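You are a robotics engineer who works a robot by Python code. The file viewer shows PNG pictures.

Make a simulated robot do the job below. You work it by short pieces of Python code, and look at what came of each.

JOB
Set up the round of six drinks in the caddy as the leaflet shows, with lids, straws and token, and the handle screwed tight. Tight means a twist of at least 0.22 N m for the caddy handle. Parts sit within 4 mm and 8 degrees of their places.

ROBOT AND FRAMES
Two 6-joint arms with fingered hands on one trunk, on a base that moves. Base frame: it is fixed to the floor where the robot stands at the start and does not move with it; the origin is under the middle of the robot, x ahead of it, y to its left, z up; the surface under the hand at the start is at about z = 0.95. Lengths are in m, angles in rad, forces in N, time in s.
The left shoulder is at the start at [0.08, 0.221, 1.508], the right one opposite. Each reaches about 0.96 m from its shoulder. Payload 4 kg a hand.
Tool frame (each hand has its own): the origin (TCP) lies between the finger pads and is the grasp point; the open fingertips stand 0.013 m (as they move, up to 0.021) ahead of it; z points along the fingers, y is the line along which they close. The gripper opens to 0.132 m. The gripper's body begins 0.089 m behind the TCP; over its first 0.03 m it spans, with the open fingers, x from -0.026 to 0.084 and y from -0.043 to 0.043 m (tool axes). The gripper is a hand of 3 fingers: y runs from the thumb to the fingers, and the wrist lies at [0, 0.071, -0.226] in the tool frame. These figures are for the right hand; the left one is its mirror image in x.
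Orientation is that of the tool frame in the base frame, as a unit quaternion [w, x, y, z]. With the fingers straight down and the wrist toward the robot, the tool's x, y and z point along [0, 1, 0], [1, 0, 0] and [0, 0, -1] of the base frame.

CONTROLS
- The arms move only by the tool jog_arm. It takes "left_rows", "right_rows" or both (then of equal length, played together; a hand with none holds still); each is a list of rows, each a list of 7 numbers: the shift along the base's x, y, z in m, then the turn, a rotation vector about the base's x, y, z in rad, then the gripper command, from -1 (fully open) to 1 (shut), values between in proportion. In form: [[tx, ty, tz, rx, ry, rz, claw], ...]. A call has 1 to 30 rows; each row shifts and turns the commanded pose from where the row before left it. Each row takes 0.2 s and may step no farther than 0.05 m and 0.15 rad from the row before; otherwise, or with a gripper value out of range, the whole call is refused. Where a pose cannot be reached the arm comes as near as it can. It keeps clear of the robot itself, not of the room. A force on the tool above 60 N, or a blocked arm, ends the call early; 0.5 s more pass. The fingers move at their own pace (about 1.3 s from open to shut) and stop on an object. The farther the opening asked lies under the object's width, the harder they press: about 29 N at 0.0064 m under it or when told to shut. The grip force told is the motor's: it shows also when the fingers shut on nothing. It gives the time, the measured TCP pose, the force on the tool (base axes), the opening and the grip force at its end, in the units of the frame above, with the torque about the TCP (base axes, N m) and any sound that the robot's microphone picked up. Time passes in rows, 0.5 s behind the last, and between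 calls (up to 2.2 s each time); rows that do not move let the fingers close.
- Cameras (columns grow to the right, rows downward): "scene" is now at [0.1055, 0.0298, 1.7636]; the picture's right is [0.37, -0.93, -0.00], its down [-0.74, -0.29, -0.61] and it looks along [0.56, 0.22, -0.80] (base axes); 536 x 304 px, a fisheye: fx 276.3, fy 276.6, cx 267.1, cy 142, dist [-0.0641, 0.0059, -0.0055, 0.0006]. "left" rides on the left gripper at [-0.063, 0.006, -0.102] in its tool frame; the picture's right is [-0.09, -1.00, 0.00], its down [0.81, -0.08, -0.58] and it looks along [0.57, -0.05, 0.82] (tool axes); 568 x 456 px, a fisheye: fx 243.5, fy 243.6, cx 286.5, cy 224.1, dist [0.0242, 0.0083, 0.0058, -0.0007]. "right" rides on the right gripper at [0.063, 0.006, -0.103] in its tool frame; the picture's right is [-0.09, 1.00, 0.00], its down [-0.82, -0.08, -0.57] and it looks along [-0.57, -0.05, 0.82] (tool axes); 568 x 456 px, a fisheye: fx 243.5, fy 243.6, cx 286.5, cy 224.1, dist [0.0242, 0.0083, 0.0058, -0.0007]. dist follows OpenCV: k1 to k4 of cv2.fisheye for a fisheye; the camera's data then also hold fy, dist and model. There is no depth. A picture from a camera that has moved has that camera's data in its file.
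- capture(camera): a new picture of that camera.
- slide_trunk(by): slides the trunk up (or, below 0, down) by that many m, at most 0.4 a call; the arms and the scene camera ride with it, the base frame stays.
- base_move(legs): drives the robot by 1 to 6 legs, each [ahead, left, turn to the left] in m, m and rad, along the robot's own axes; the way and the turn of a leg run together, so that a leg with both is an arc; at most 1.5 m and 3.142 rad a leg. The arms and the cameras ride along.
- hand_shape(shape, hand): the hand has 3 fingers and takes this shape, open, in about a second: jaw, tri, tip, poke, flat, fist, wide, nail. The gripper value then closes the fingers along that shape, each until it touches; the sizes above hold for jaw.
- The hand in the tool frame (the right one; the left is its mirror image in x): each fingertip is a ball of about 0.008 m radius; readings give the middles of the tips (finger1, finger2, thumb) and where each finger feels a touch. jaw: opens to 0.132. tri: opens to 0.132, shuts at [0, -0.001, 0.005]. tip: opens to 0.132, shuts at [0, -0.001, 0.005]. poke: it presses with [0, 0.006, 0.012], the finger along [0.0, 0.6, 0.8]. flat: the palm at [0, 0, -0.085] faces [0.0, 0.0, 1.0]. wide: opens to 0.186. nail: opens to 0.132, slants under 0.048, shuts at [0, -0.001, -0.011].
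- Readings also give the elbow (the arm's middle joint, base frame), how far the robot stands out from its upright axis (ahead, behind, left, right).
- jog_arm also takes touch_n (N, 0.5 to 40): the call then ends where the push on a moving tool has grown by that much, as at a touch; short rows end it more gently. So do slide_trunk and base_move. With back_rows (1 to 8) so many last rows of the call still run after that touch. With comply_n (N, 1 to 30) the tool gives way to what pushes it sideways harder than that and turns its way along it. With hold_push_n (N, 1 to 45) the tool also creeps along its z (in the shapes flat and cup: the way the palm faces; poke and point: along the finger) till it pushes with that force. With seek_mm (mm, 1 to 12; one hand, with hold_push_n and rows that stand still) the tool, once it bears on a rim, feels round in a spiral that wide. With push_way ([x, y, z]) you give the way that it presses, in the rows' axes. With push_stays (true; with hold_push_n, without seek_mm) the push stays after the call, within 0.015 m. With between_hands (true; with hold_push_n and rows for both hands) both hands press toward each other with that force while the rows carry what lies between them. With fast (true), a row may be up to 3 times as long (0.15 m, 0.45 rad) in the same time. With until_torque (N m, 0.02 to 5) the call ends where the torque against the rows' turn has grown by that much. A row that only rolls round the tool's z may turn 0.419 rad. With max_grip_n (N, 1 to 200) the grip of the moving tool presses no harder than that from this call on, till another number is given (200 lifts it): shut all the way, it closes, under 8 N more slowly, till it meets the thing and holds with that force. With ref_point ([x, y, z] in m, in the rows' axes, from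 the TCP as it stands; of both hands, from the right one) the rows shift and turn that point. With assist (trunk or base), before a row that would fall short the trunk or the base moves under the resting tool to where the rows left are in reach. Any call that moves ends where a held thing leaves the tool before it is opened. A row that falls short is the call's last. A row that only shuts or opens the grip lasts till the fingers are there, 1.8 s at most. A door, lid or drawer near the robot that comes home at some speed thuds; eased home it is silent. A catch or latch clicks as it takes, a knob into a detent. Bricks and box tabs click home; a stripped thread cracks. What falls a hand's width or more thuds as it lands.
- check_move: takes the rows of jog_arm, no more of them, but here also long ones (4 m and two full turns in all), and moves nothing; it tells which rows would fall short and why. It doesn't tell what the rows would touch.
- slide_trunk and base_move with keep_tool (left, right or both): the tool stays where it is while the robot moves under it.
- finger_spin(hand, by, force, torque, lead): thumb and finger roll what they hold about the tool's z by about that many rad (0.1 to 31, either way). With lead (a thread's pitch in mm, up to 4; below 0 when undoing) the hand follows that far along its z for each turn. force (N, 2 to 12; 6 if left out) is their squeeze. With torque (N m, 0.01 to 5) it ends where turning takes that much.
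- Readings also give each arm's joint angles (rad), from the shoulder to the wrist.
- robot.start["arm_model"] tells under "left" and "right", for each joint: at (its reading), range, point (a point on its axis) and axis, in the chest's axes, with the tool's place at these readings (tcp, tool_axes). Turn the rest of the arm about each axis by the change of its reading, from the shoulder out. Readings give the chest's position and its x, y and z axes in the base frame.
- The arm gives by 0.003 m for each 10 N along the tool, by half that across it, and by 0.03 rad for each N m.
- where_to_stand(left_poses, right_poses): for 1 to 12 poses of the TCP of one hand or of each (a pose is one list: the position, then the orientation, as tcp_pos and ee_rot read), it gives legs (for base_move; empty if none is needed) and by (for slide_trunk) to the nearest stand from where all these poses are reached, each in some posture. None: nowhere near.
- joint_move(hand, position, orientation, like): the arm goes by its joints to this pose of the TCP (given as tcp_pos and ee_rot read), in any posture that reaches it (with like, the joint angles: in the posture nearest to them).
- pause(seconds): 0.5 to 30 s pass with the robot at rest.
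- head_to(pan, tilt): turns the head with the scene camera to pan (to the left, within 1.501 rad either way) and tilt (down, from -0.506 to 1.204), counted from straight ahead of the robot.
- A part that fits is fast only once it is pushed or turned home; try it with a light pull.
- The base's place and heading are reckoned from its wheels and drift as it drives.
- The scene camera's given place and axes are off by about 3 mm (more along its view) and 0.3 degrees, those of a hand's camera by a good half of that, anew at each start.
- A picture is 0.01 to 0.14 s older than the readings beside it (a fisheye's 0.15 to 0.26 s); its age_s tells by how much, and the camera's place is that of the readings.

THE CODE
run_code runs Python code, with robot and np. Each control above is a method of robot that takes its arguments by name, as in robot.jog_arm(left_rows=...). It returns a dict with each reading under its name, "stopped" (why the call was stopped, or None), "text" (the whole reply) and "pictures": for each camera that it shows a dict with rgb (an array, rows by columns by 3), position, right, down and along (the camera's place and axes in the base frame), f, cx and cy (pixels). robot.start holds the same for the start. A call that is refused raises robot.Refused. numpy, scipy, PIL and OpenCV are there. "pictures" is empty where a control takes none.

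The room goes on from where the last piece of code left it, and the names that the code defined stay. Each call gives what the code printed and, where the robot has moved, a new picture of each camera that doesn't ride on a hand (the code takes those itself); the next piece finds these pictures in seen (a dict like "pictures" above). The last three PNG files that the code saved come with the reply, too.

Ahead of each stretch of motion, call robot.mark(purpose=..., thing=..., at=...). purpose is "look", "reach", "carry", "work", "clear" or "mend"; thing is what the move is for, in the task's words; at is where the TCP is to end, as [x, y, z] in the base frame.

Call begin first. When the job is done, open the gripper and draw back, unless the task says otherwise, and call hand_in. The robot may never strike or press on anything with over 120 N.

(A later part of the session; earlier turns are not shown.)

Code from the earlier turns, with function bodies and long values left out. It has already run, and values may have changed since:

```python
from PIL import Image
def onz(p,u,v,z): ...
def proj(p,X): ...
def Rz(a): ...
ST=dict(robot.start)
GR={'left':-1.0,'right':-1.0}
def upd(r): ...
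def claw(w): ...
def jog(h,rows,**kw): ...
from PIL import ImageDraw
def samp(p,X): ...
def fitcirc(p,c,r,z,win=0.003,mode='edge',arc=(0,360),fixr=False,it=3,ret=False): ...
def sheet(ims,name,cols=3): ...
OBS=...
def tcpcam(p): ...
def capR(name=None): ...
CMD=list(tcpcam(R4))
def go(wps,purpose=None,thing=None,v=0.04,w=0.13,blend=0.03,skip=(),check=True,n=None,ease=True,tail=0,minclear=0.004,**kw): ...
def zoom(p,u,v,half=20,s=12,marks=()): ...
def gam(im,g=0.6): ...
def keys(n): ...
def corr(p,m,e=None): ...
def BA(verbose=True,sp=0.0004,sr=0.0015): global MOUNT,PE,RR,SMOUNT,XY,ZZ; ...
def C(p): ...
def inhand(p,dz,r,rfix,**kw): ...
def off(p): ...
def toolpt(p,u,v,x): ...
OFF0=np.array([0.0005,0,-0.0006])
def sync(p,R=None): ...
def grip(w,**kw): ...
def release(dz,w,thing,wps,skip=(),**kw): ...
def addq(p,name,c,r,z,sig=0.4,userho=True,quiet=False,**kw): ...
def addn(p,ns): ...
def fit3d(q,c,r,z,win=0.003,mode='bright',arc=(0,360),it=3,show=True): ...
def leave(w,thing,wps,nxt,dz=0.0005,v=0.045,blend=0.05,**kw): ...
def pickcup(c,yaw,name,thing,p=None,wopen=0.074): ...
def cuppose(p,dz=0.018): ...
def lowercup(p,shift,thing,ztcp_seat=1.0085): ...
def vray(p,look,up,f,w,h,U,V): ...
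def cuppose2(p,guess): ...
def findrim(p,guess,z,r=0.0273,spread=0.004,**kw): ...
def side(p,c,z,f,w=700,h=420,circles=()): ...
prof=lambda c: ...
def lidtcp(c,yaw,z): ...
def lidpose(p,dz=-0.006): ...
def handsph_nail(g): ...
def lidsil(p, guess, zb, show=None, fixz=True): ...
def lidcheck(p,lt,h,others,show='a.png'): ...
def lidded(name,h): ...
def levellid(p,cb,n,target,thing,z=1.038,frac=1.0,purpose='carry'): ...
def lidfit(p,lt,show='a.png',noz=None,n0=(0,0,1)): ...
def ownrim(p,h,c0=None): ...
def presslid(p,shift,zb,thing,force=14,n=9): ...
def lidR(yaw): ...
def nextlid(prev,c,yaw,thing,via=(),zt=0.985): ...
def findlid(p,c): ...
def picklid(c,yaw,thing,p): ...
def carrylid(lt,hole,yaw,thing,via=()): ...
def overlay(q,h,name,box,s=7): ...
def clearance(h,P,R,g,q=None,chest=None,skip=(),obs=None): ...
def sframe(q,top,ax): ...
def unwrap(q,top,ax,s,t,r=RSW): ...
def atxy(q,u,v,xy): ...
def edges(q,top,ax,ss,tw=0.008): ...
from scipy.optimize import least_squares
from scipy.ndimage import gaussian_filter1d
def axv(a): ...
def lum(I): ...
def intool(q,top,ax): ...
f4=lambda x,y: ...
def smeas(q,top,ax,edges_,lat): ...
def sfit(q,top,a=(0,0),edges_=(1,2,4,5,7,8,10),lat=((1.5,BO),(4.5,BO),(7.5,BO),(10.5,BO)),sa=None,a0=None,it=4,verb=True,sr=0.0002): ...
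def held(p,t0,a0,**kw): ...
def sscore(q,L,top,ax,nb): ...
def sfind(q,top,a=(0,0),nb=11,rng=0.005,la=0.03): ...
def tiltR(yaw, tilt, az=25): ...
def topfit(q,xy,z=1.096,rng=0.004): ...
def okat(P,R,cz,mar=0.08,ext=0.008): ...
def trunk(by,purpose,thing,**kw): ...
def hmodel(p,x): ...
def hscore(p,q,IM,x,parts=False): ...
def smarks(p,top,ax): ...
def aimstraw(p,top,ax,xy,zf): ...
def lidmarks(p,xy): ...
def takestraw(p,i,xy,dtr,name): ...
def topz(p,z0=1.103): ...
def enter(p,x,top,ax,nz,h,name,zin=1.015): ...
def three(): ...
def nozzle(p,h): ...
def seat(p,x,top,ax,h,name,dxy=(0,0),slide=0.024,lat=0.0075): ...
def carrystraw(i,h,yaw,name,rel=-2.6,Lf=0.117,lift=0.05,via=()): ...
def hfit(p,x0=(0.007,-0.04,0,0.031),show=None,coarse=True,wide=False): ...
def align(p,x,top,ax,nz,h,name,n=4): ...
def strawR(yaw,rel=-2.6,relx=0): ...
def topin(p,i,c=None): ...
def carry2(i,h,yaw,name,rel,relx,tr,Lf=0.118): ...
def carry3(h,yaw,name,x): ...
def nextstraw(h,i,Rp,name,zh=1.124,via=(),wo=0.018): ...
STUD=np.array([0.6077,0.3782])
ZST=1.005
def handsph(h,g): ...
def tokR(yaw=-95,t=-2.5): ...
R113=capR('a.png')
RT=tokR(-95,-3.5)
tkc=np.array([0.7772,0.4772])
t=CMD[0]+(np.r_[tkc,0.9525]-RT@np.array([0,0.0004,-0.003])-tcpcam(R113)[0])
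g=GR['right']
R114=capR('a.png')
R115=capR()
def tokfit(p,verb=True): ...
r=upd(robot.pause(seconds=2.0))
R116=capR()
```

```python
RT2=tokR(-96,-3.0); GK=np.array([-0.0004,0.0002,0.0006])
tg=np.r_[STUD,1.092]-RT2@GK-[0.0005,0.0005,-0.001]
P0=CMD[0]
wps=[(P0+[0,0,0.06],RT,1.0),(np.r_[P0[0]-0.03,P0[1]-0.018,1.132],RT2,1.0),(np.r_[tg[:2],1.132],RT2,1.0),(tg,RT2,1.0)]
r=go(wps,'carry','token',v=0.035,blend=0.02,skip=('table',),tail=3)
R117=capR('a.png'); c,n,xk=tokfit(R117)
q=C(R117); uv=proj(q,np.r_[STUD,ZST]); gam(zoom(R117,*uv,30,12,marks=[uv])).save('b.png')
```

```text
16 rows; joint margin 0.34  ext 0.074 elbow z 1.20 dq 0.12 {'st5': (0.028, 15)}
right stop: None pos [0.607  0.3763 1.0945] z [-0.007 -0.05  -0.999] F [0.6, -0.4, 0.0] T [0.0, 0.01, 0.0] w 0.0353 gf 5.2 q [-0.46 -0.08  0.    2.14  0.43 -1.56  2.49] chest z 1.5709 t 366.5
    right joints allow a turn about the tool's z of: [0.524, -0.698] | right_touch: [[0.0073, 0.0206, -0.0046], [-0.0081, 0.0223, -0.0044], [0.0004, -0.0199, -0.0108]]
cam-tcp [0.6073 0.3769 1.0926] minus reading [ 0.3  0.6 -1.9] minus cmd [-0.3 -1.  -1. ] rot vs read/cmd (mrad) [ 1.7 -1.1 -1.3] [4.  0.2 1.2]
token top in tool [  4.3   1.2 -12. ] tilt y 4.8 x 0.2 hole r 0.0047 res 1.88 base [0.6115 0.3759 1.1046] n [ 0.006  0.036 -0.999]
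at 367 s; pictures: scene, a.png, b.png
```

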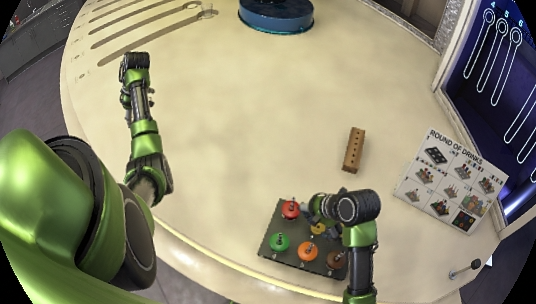

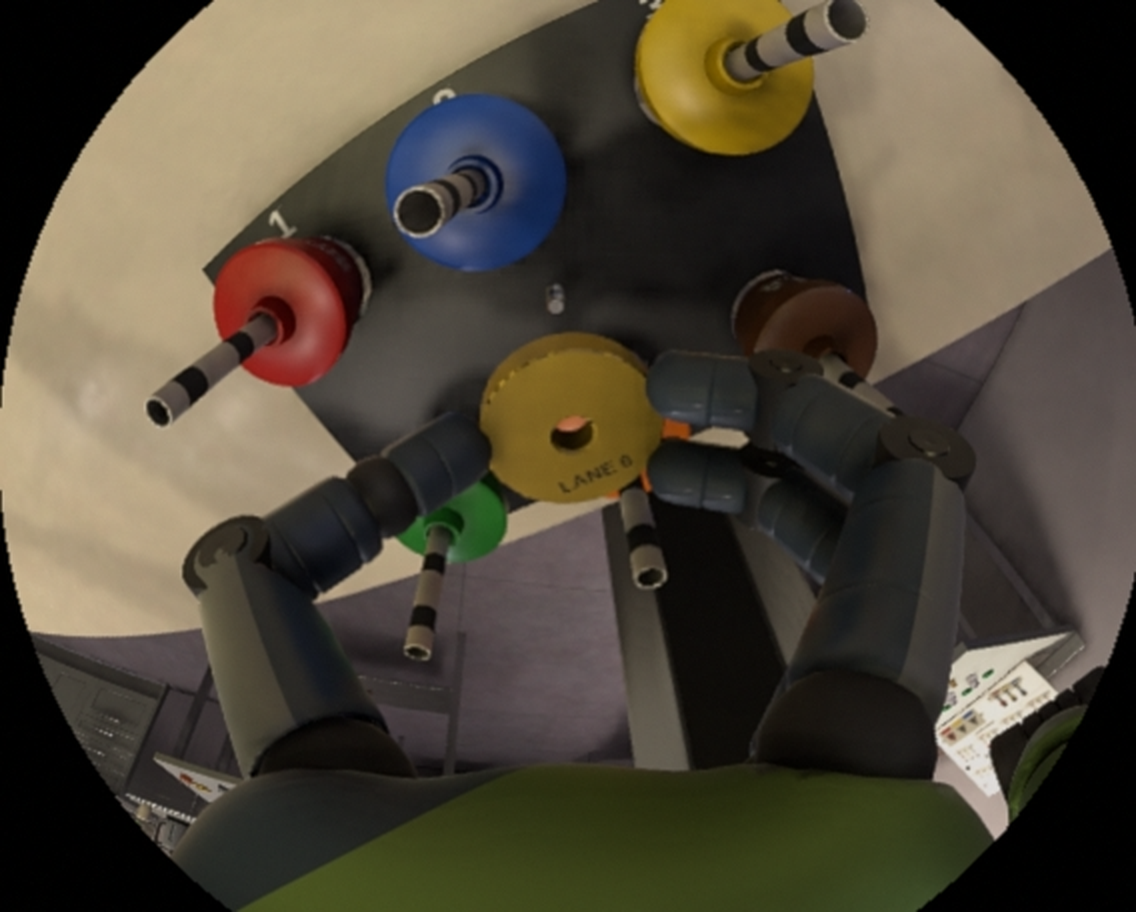

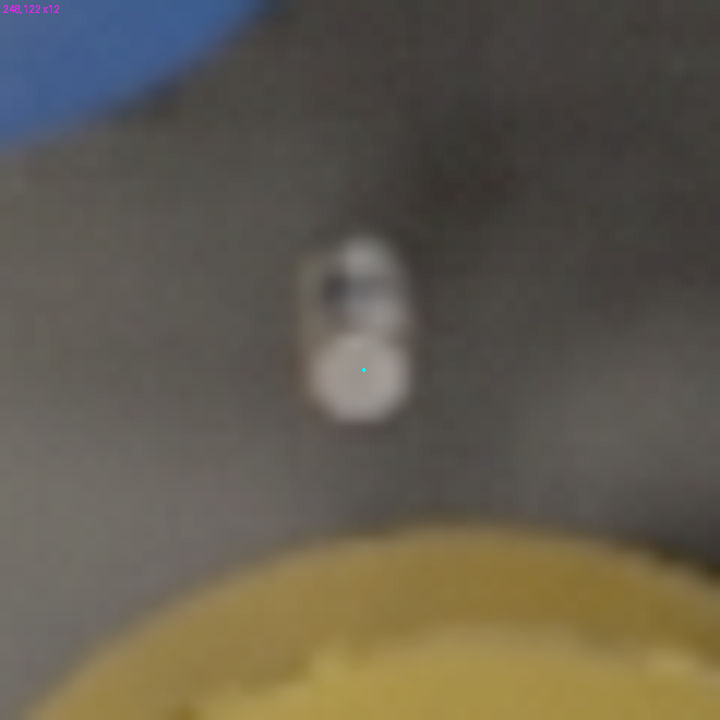

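```python
def tokfit(p,x0=(-0.0005,0.0006,-0.008,0.07,0.0),verb=True,TH=0.009):
    P,R=tcpcam(p); q=C(p); x=np.array(x0,float)
    F=[(0.022,np.radians(np.arange(-52,53,4)),TH,-1),(0.022,np.radians(np.arange(132,237,4)),0,-1),(0.005,np.radians(np.arange(-100,101,12)),0,1)]
    def frame(x):
        n=np.array([x[4],-x[3],1.]); n/=np.linalg.norm(n); e1=np.array([1,0,0])-n[0]*n; e1/=np.linalg.norm(e1); return P+R@x[:3],R@e1,R@np.cross(n,e1),R@n
    for it,w in enumerate((0.003,0.0018,0.0012)):
        c,e1,e2,n=frame(x); E=[]
        for r0,aa,h,sg in F:
            ww=min(w,0.002) if r0<0.01 else w
            rs=np.linspace(r0-ww,r0+ww,41); X=c+h*n+rs[None,:,None]*(np.cos(aa)[:,None,None]*e1+np.sin(aa)[:,None,None]*e2); I=samp(q,X)
            g=np.linalg.norm(gaussian_filter1d(I,2,axis=1,order=1),axis=-1); j=g[:,2:-2].argmax(1)+2; E.append(X[np.arange(len(aa)),j]-q['position'])
        def res(y):
            c,e1,e2,n=frame(y); o=[]
            for D,(r0,_,h,_) in zip(E,F):
                cc=c+h*n; X=q['position']+D*(((cc-q['position'])@n)/(D@n))[:,None]; o.append((np.linalg.norm(X-cc,axis=1)-r0)/0.0002)
            return np.r_[np.concatenate(o),(y[0]+0.0004)/0.0001,(y[3]-0.07)/0.05,y[4]/0.02]
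        s=least_squares(res,x,loss='soft_l1',x_scale=[1e-3]*3+[1e-2]*2); x=s.x
    c,e1,e2,n=frame(x); th=np.arange(0,6.28,0.25); cc=np.cos(th)[:,None]*e1+np.sin(th)[:,None]*e2
    tokfit.m=np.r_[proj(q,c+0.022*cc),proj(q,c+TH*n+0.022*cc[[0,1,2,3,-1,-2,-3]]),proj(q,c+0.005*cc[::2])]
    if verb: print('token top in tool',(x[:3]*1e3).round(1),'tilt y %.1f x %.1f'%(np.degrees(x[3]),np.degrees(x[4])),'res %.2f'%np.median(np.abs(s.fun)),'underside',(c+TH*n).round(4),'n',n.round(3))
    return c,n,x
ims=[]
for p in (R114,R116,R117): c,n,xk=tokfit(p); ims.append(gam(zoom(p,287,212,62,5,marks=tokfit.m)))
sheet(ims,'a.png',3)
q=C(R117); sp=onz(q,248+360/12-.5,122+378/12-.5,ZST); print('stud',sp, R117['tips']*1e3)
n2=nozzle(R117,2); n1=nozzle(R117,1); n3=nozzle(R117,3)
for h in (1,2,3):
    t_,s_=topfit(q,XY['H%d'%h],z=1.103,rng=0.008); print(h,t_.round(4),round(s_,2))
```

```text
token top in tool [-0.4  0.8 -8.7] tilt y 2.1 x 0.4 res 0.60 underside [0.7774 0.4771 0.9488] n [ 0.008 -0.02  -1.   ]
token top in tool [-0.4  0.7 -8.3] tilt y 2.0 x -0.8 res 0.59 underside [0.7782 0.4761 0.9549] n [-0.015 -0.022 -1.   ]
token top in tool [-0.3  1.2 -7.7] tilt y 6.4 x 2.3 res 0.55 underside [0.6073 0.3767 1.0913] n [ 0.045  0.059 -0.997]
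stud [0.6072 0.3786 1.005 ] [[ 11.9  24.8  -9.4]
 [-11.6  24.9 -11.3]
 [  0.1 -27.6 -12.3]]
nozzle 2 by outline [0.6631 0.3949] r 0.0298 res 0.00016 by ring [0.6634 0.3946] 0.0077 -> [0.6633 0.3948] [-1.2  1.5]
nozzle 1 by outline [0.6398 0.4821] r 0.0293 res 0.00016 by ring [0.6397 0.4823] 0.0076 -> [0.6398 0.4822] [-0.4 -0. ]
nozzle 3 by outline [0.6883 0.305 ] r 0.0307 res 0.00045 by ring [0.6882 0.3051] 0.0075 -> [0.6883 0.305 ] [-0.9  0.8]
1 [0.6415 0.4821] 0.36
2 [0.6637 0.3945] 0.45
3 [0.6887 0.3078] 0.37
at 367 s; pictures: a.png
```

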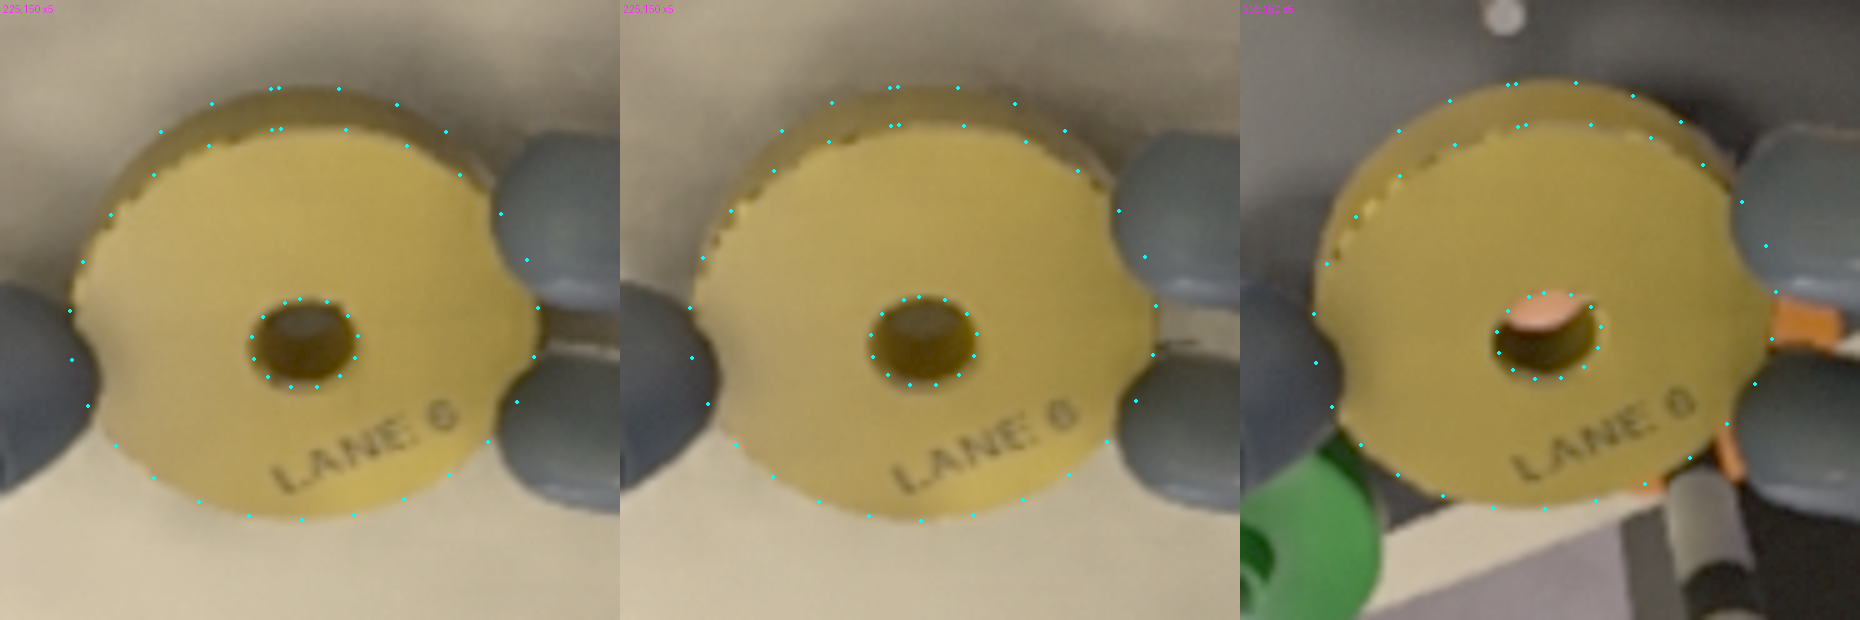

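```python
OBS['st2']=(0.6640,0.3942,0.005,1.104)
und=c+0.009*n; d=np.r_[sp[:2],1.0085]-und; print(d)
r=go([(CMD[0]+[d[0],d[1],-0.03],RT2,1.0),(CMD[0]+d,RT2,1.0)],'carry','token',v=0.025,blend=0.01,skip=('table',),tail=2,minclear=0.002)
R118=capR('b.png'); c,n,xk=tokfit(R118,xk)
gam(zoom(R118,287,212,50,9,marks=tokfit.m)).save('a.png')
```

```text
[-0.0001  0.0019 -0.0828]
7 rows; joint margin 0.47  ext 0.249 elbow z 1.19 dq 0.07 {'red': (0.024, 6), 'blue': (0.011, 6), 'cola': (0.029, 4), 'orange': (0.001, 6), 'orange_n': (0.022, 6), 'st5': (0.022, 3), 'st2': (0.012, 4)}
NOT RUN
cam-tcp [0.6073 0.3769 1.0926] minus reading [ 0.3  0.6 -1.9] minus cmd [-0.3 -1.  -1. ] rot vs read/cmd (mrad) [ 1.7 -1.1 -1.3] [4.  0.2 1.2]
token top in tool [-0.3  1.2 -7.8] tilt y 6.1 x 2.4 res 0.55 underside [0.6073 0.3767 1.0914] n [ 0.047  0.054 -0.997]
at 367 s; pictures: b.png, a.png
```

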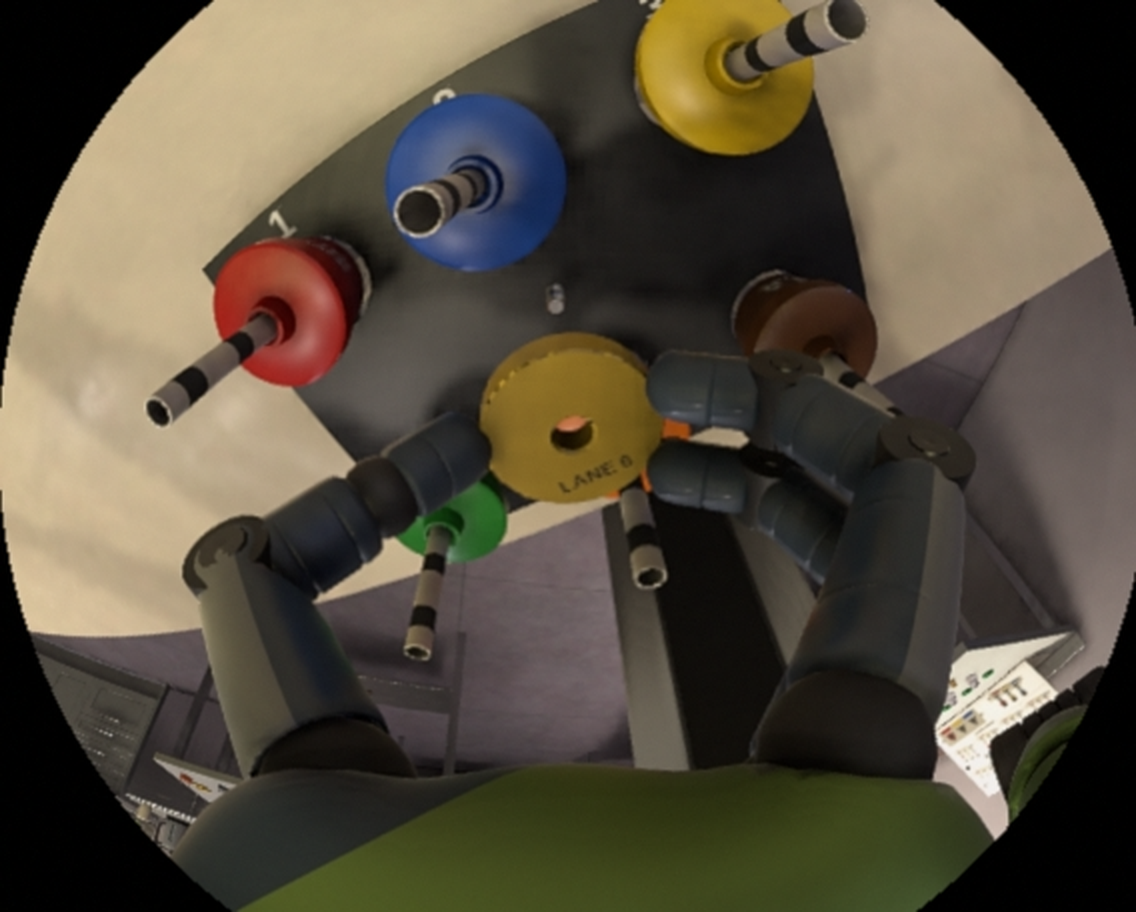

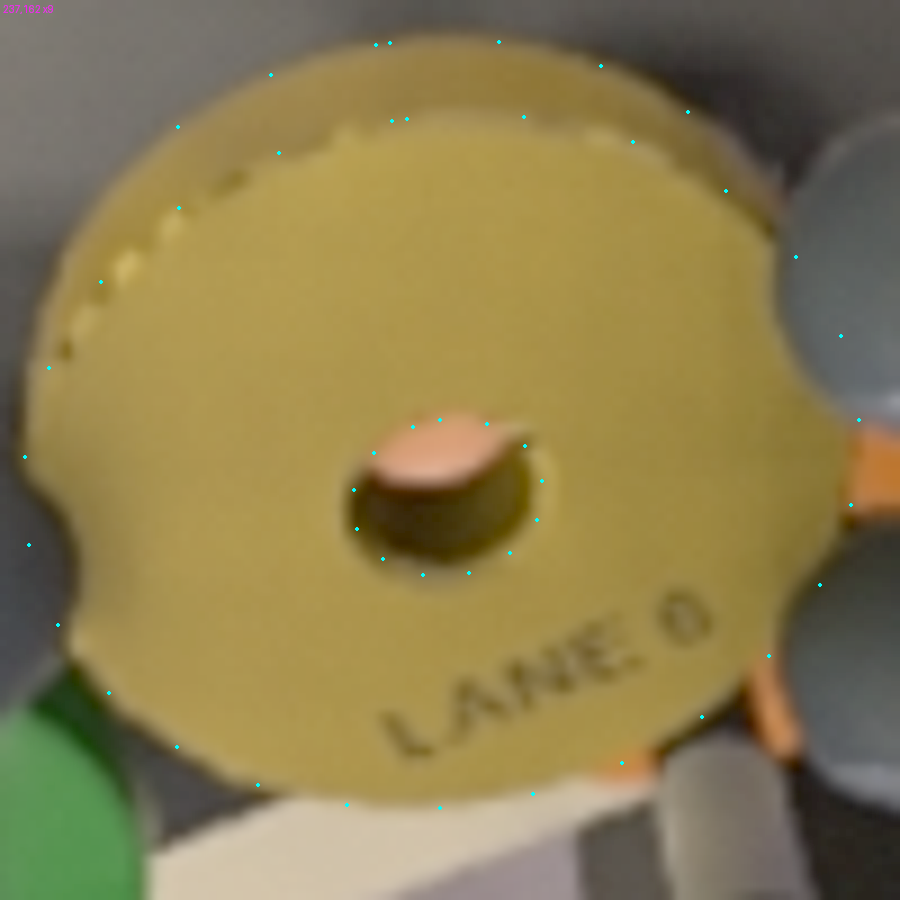

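```python
_hs3=handsph; GOV=[None]
def handsph(h,g): return _hs3(h,g if GOV[0] is None else GOV[0])
OBS['orange']=(0.5517,0.3632,0.0305,1.032); OBS['blue']=(0.6635,0.3945,0.0305,1.032)
for yaw in (-97,-95,-93,-91):
    R_=tokR(yaw,-3); out={}
    for w in (0.035,0.044):
        for z in np.arange(0.985,1.06,0.005):
            for k,v in clearance('right',np.r_[STUD,z]-R_@GK,R_,claw(w),skip=('table',)).items():
                if v<0.012: out[k]=round(float(min(v,out.get(k,1))),4)
    print(yaw,out)
```

```text
-97 {'red': 0.0058, 'cola': 0.0087, 'orange': 0.0028, 'st2': 0.0044}
-95 {'red': 0.0067, 'cola': 0.0086, 'orange': 0.0037, 'st2': 0.0034}
-93 {'red': 0.0078, 'cola': 0.0086, 'orange': 0.0046, 'st2': 0.0027}
-91 {'red': 0.009, 'cola': 0.0088, 'orange': 0.0055, 'st2': 0.0021}
at 367 s; pictures: none, as the robot has not moved
```

```python
GOV[0]=claw(0.036)
r=go([(CMD[0]+[d[0],d[1],-0.03],RT2,1.0),(CMD[0]+d,RT2,1.0)],'carry','token',v=0.025,blend=0.01,skip=('table',),tail=2,minclear=0.002)
R118=capR('b.png'); c,n,xk=tokfit(R118,xk)
gam(zoom(R118,287,212,50,9,marks=tokfit.m)).save('a.png')
```

```text
7 rows; joint margin 0.47  ext 0.249 elbow z 1.19 dq 0.07 {'red': (0.016, 6), 'blue': (0.015, 6), 'cola': (0.019, 4), 'orange': (0.002, 3), 'orange_n': (0.022, 3), 'st5': (0.022, 3), 'st2': (0.012, 4)}
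NOT RUN
cam-tcp [0.6073 0.3769 1.0926] minus reading [ 0.3  0.6 -1.9] minus cmd [-0.3 -1.  -1. ] rot vs read/cmd (mrad) [ 1.7 -1.1 -1.3] [4.  0.2 1.2]
token top in tool [-0.3  1.1 -7.7] tilt y 6.1 x 2.4 res 0.55 underside [0.6073 0.3767 1.0914] n [ 0.048  0.054 -0.997]
at 367 s; pictures: b.png, a.png
```

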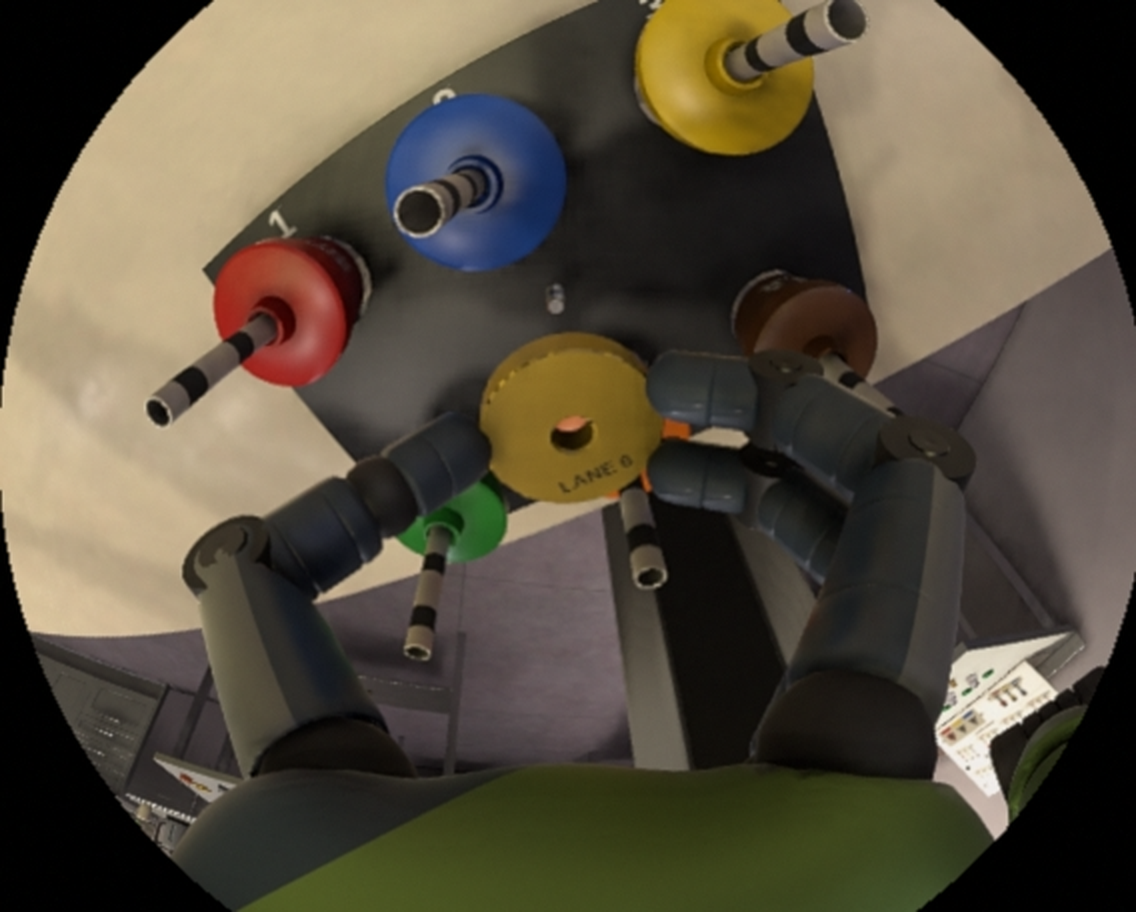

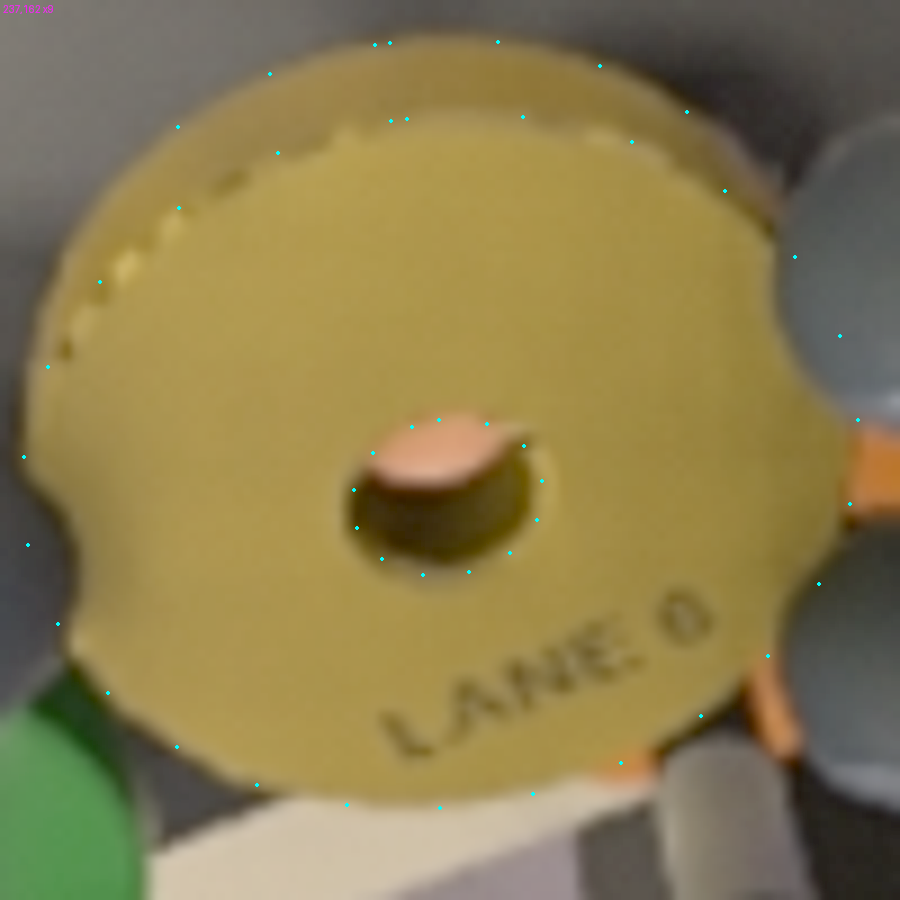

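```python
RT3=Rz(np.radians(2.2))@RT2
r=go([(CMD[0]+[d[0],d[1],-0.03],RT3,1.0),(CMD[0]+d,RT3,1.0)],'carry','token',v=0.025,blend=0.01,skip=('table',),tail=2,minclear=0.002)
if r:
    R118=capR('b.png'); c,n,xk=tokfit(R118,xk)
    gam(zoom(R118,287,212,50,9,marks=tokfit.m)).save('a.png')
```

```text
7 rows; joint margin 0.47  ext 0.248 elbow z 1.19 dq 0.06 {'red': (0.016, 4), 'blue': (0.016, 6), 'cola': (0.019, 4), 'orange': (0.003, 3), 'orange_n': (0.023, 3), 'st5': (0.023, 6), 'st2': (0.01, 4)}
right stop: None pos [0.6069 0.3797 1.0115] z [-0.006 -0.054 -0.999] F [-0.4, 0.1, -0.2] T [-0.05, 0.0, 0.02] w 0.0353 gf 5.2 q [-0.47 -0.12  0.    1.94  0.46 -1.35  2.36] chest z 1.5709 t 368.1
    right joints allow a turn about the tool's z of: [0.524, -1.047] | right_touch: [[0.0062, 0.0205, -0.0036], [-0.0076, 0.0213, -0.0037], [0.0004, -0.0204, -0.0113]]
cam-tcp [0.6069 0.3791 1.0115] minus reading [ 0.  -0.6  0. ] minus cmd [-0.6 -0.7  0.7] rot vs read/cmd (mrad) [-0.7  1.2  1. ] [-2.3  3.5  1.2]
token top in tool [-0.2  1.  -7.6] tilt y 6.4 x 1.8 res 0.60 underside [0.607  0.379  1.0102] n [ 0.032  0.054 -0.998]
at 368 s; pictures: scene, b.png, a.png
```

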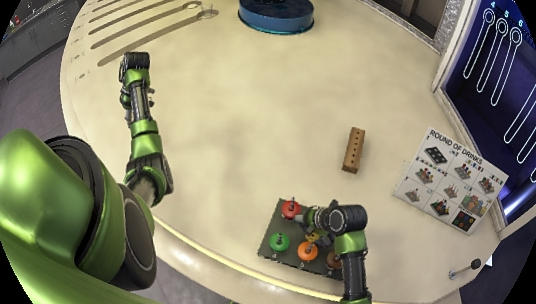

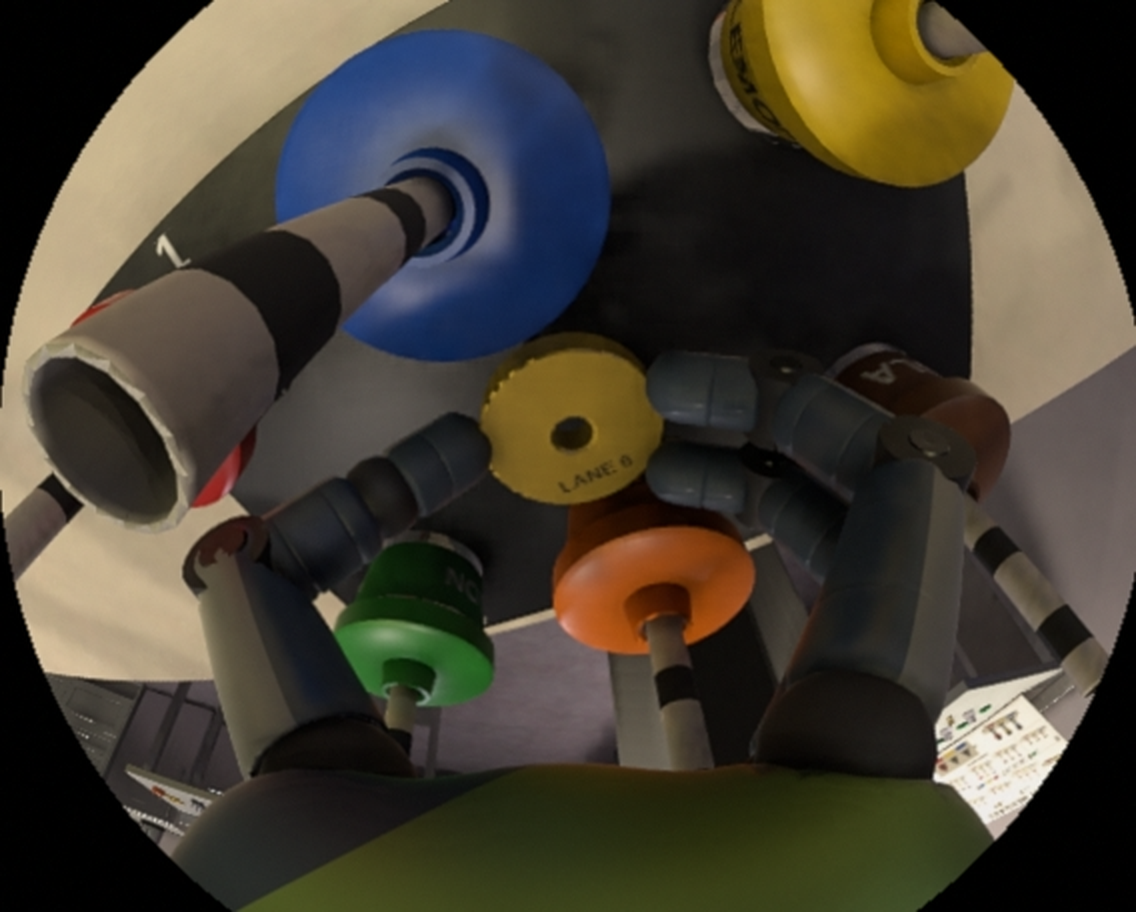

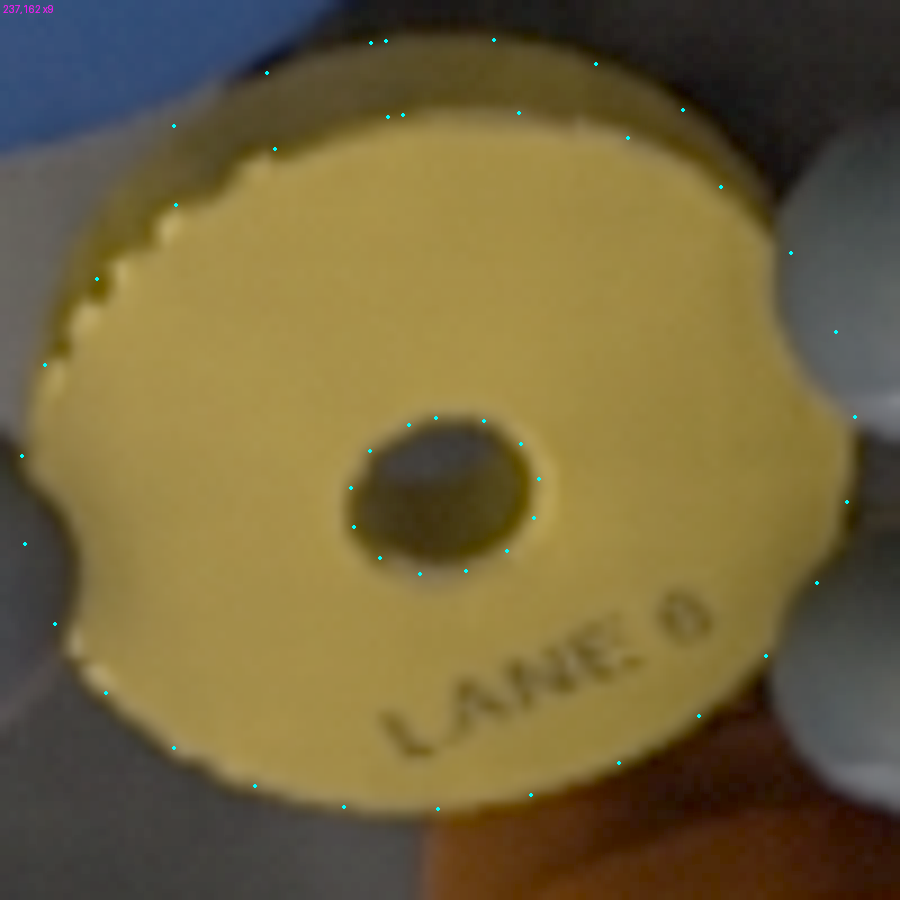

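```python
def lidpose(p,c,arc=(0,360),z0=1.031):
    q=C(p); f=fitcirc(q,c,0.030,z0,win=0.003,mode='chroma',it=4,arc=arc); return f
for p in (R117,R118):
    q=C(p); f=lidpose(p,[0.6635,0.3945],arc=(-170,90)); g=fitcirc(q,f[0],0.0077,1.040,win=0.001,mode='bright',arc=(-150,60)); t_,s_=topfit(q,[0.6637,0.3945],z=1.103,rng=0.004)
    print('blue lid',f[0].round(4),round(f[1],5),round(f[2],5),'ring',g[0].round(4),round(g[1],5),'straw top',t_.round(4),round(s_,2),'cam',q['position'].round(4))
    f=lidpose(p,[0.6885,0.305],arc=(170,290)); print('  yellow',f[0].round(4),round(f[1],5),round(f[2],5))
print(sp, (c+0.009*n))
ims=[]
for p in (R117,R118):
    q=C(p); xs=np.arange(0.72,0.60,-0.00015); ys=np.arange(0.45,0.33,-0.00015); X,Y=np.meshgrid(xs,ys,indexing='ij'); im=samp(q,np.stack([X,Y,np.full_like(X,1.031)],-1)).clip(0,255).astype(np.uint8); im=gam(Image.fromarray(im)); d_=ImageDraw.Draw(im)
    u,v=(0.45-0.3948)/0.00015,(0.72-0.6633)/0.00015; rr=0.0298/0.00015; d_.ellipse([u-rr,v-rr,u+rr,v+rr],outline=(0,255,255)); ims.append(im)
sheet(ims,'a.png',2)
```

```text
blue lid [0.6633 0.3938] 0.02984 0.00012 ring [0.6634 0.3942] 0.0078 straw top [0.6637 0.3945] 0.45 cam [0.6693 0.3687 1.1957]
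  yellow [0.6864 0.3048] 0.0289 0.00017
blue lid [0.6637 0.3935] 0.02946 6e-05 ring [0.6637 0.3933] 0.00765 straw top [0.6651 0.3913] 0.41 cam [0.6695 0.3739 1.1145]
  yellow [0.689 0.307] 0.03052 0.00021
[0.6072 0.3786 1.005 ] [0.607  0.379  1.0102]
at 368 s; pictures: a.png
```

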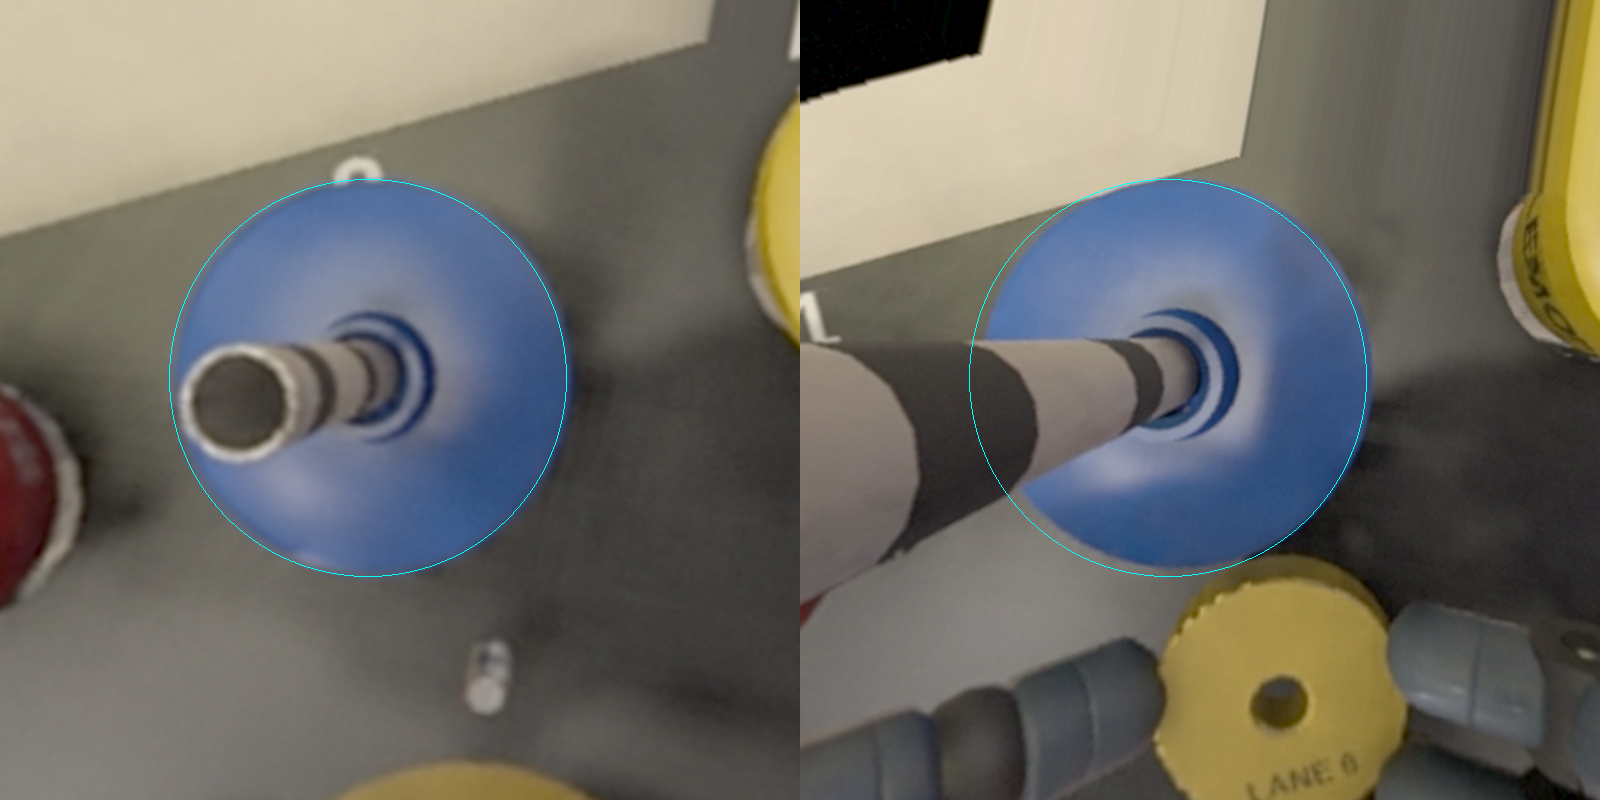

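```python
robot.mark(purpose='carry',thing='token',at=[float(v) for v in CMD[0]+[0.0006,-0.0008,-0.016]])
rows=[[0.0006,-0.0008,-0.002,0,0,0,1.0]]+[[0,0,-0.002,0,0,0,1.0]]*7
r=jog('right',rows,touch_n=1.5)
R119=capR('b.png')
if r['stopped']: sync(R119,RT3)
else: CMD[0]=CMD[0]+np.sum([w[:3] for w in rows],0)
c,n,xk=tokfit(R119,xk)
gam(zoom(R119,287,212,50,9,marks=tokfit.m)).save('a.png')
```

```text
right stop: None pos [0.608  0.378  0.9955] z [-0.006 -0.052 -0.999] F [0.2, 0.4, 0.1] T [-0.02, 0.02, 0.02] w 0.0353 gf 4.8 q [-0.46 -0.13  0.    1.9   0.46 -1.31  2.33] chest z 1.5709 t 370.1
    right joints allow a turn about the tool's z of: [0.524, -1.047] | right_touch: [[0.0071, 0.0205, -0.0039], [-0.0068, 0.0214, -0.0042], [-0.001, -0.0195, -0.011]]
cam-tcp [0.6093 0.378  0.9966] minus reading [ 1.3 -0.   1.1] minus cmd [  1.8  -1.8 -14.2] rot vs read/cmd (mrad) [-0.9  1.6 -2.4] [-0.5  3.8 -2.2]
token top in tool [-0.4  0.9 -7.3] tilt y 5.9 x 1.4 res 0.99 underside [0.6091 0.3779 0.9949] n [ 0.024  0.047 -0.999]
at 370 s; pictures: scene, b.png, a.png
```

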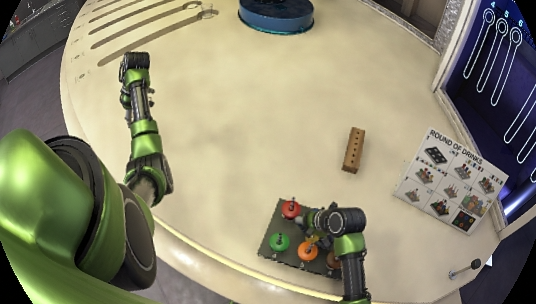

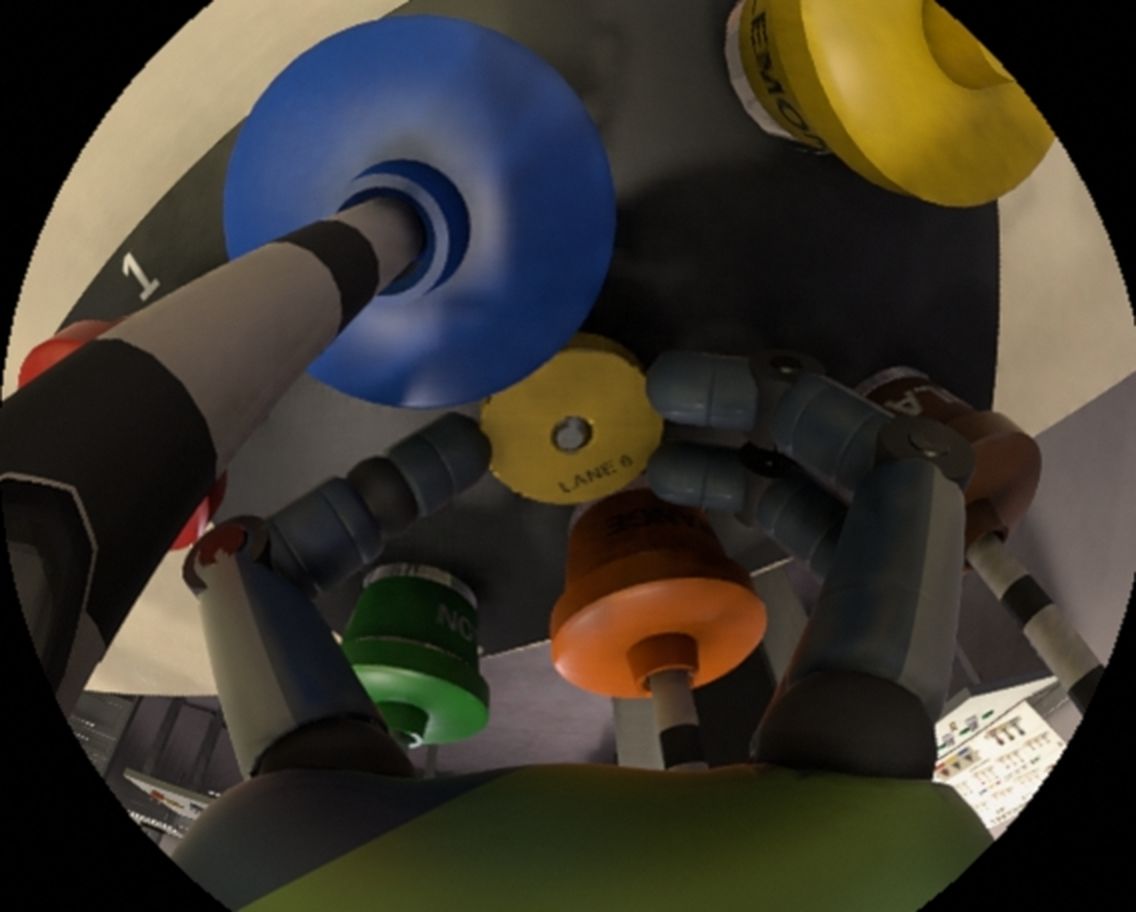

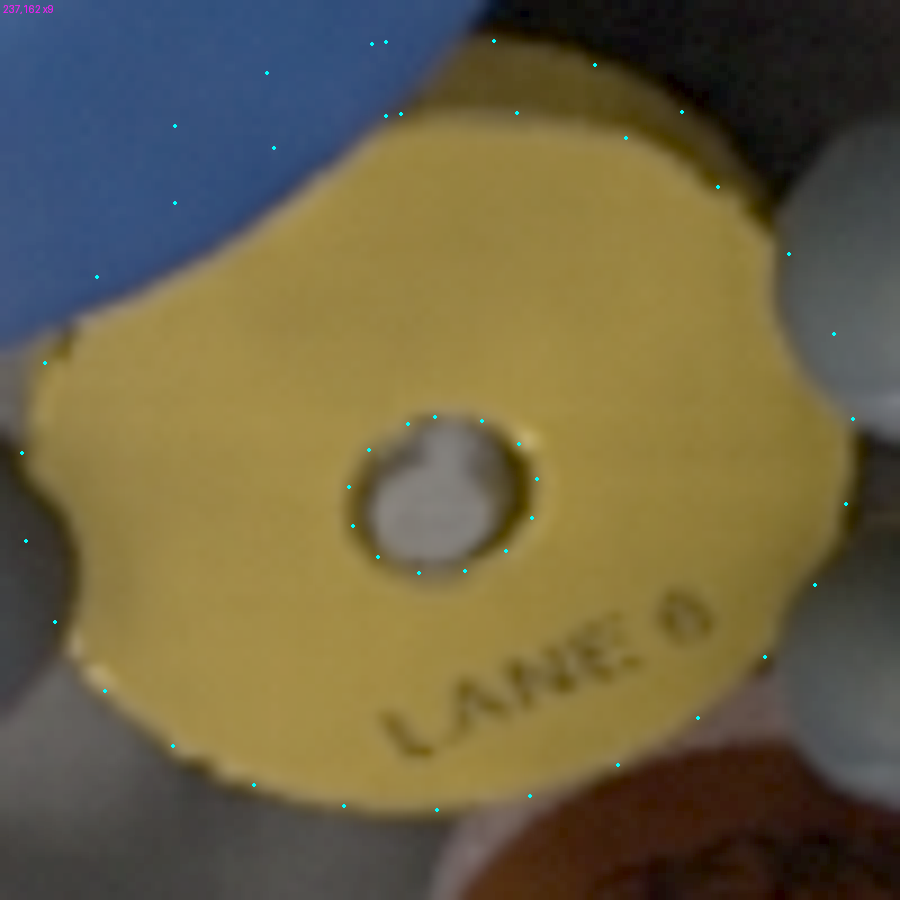

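```python
robot.mark(purpose='carry',thing='token',at=[float(v) for v in CMD[0]+[0,0,-0.011]])
rows=[[-0.0002,0.0002,-0.003,0,0,0,1.0]]+[[0,0,-0.003,0,0,0,1.0]]*2+[[0,0,-0.002,0,0,0,1.0]]
r=jog('right',rows,touch_n=1.5)
if r['stopped']: sync(capR(),RT3)
else: CMD[0]=CMD[0]+np.sum([w[:3] for w in rows],0)
robot.mark(purpose='clear',thing='token',at=[float(v) for v in CMD[0]])
r=grip(0.045); GOV[0]=None
R120=capR('b.png'); print(R120['tips']*1e3)
gam(zoom(R120,287,212,60,7)).save('a.png')
```

```text
right stop: stopped in row 4 (right hand): the force on the tool changed by as much as was asked; the commanded pose now lies on the row's line, as far along as the tool got pos [0.6084 0.3787 0.9866] z [-0.006 -0.052 -0.999] F [-0.2, -0.8, 1.5] T [-0.07, 0.0, 0.0] w 0.0353 gf 5.5 q [-0.46 -0.13  0.    1.87  0.46 -1.29  2.32] chest z 1.5709 t 371.6
    right joints allow a turn about the tool's z of: [0.524, -1.222] | stopped in row 4 (right hand): the force on the tool changed by as much as was asked; the commanded pose now lies on the row's line, as far along as the tool got | right_touch: [[0.0064, 0.0209, -0.005], [-0.0072, 0.0211, -0.0045], [0.0002, -0.0204, -0.011]]
cam-tcp [0.609  0.3772 0.986 ] minus reading [ 0.6 -1.5 -0.6] minus cmd [ 0.8 -1.7 -8.8] rot vs read/cmd (mrad) [-0.5 -0.2 -1.8] [-0.1  2.1  0.4]
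right stop: None pos [0.6083 0.379  0.9861] z [-0.006 -0.052 -0.999] F [-0.2, 0.5, -0.2] T [0.02, 0.0, -0.02] w 0.044 gf 0.0 q [-0.46 -0.13  0.    1.87  0.46 -1.29  2.32] chest z 1.5709 t 372.5
    right joints allow a turn about the tool's z of: [0.524, -1.222]
cam-tcp [0.6088 0.3776 0.9855] minus reading [ 0.5 -1.4 -0.6] minus cmd [ 0.4  0.3 -1.1] rot vs read/cmd (mrad) [ 0.1 -0.1 -1.7] [0.5 2.2 0.5]
[[ 12.   30.4  -9.2]
 [-12.6  30.4 -11. ]
 [ -0.1 -31.6 -11.9]]
at 373 s; pictures: scene, b.png, a.png
```

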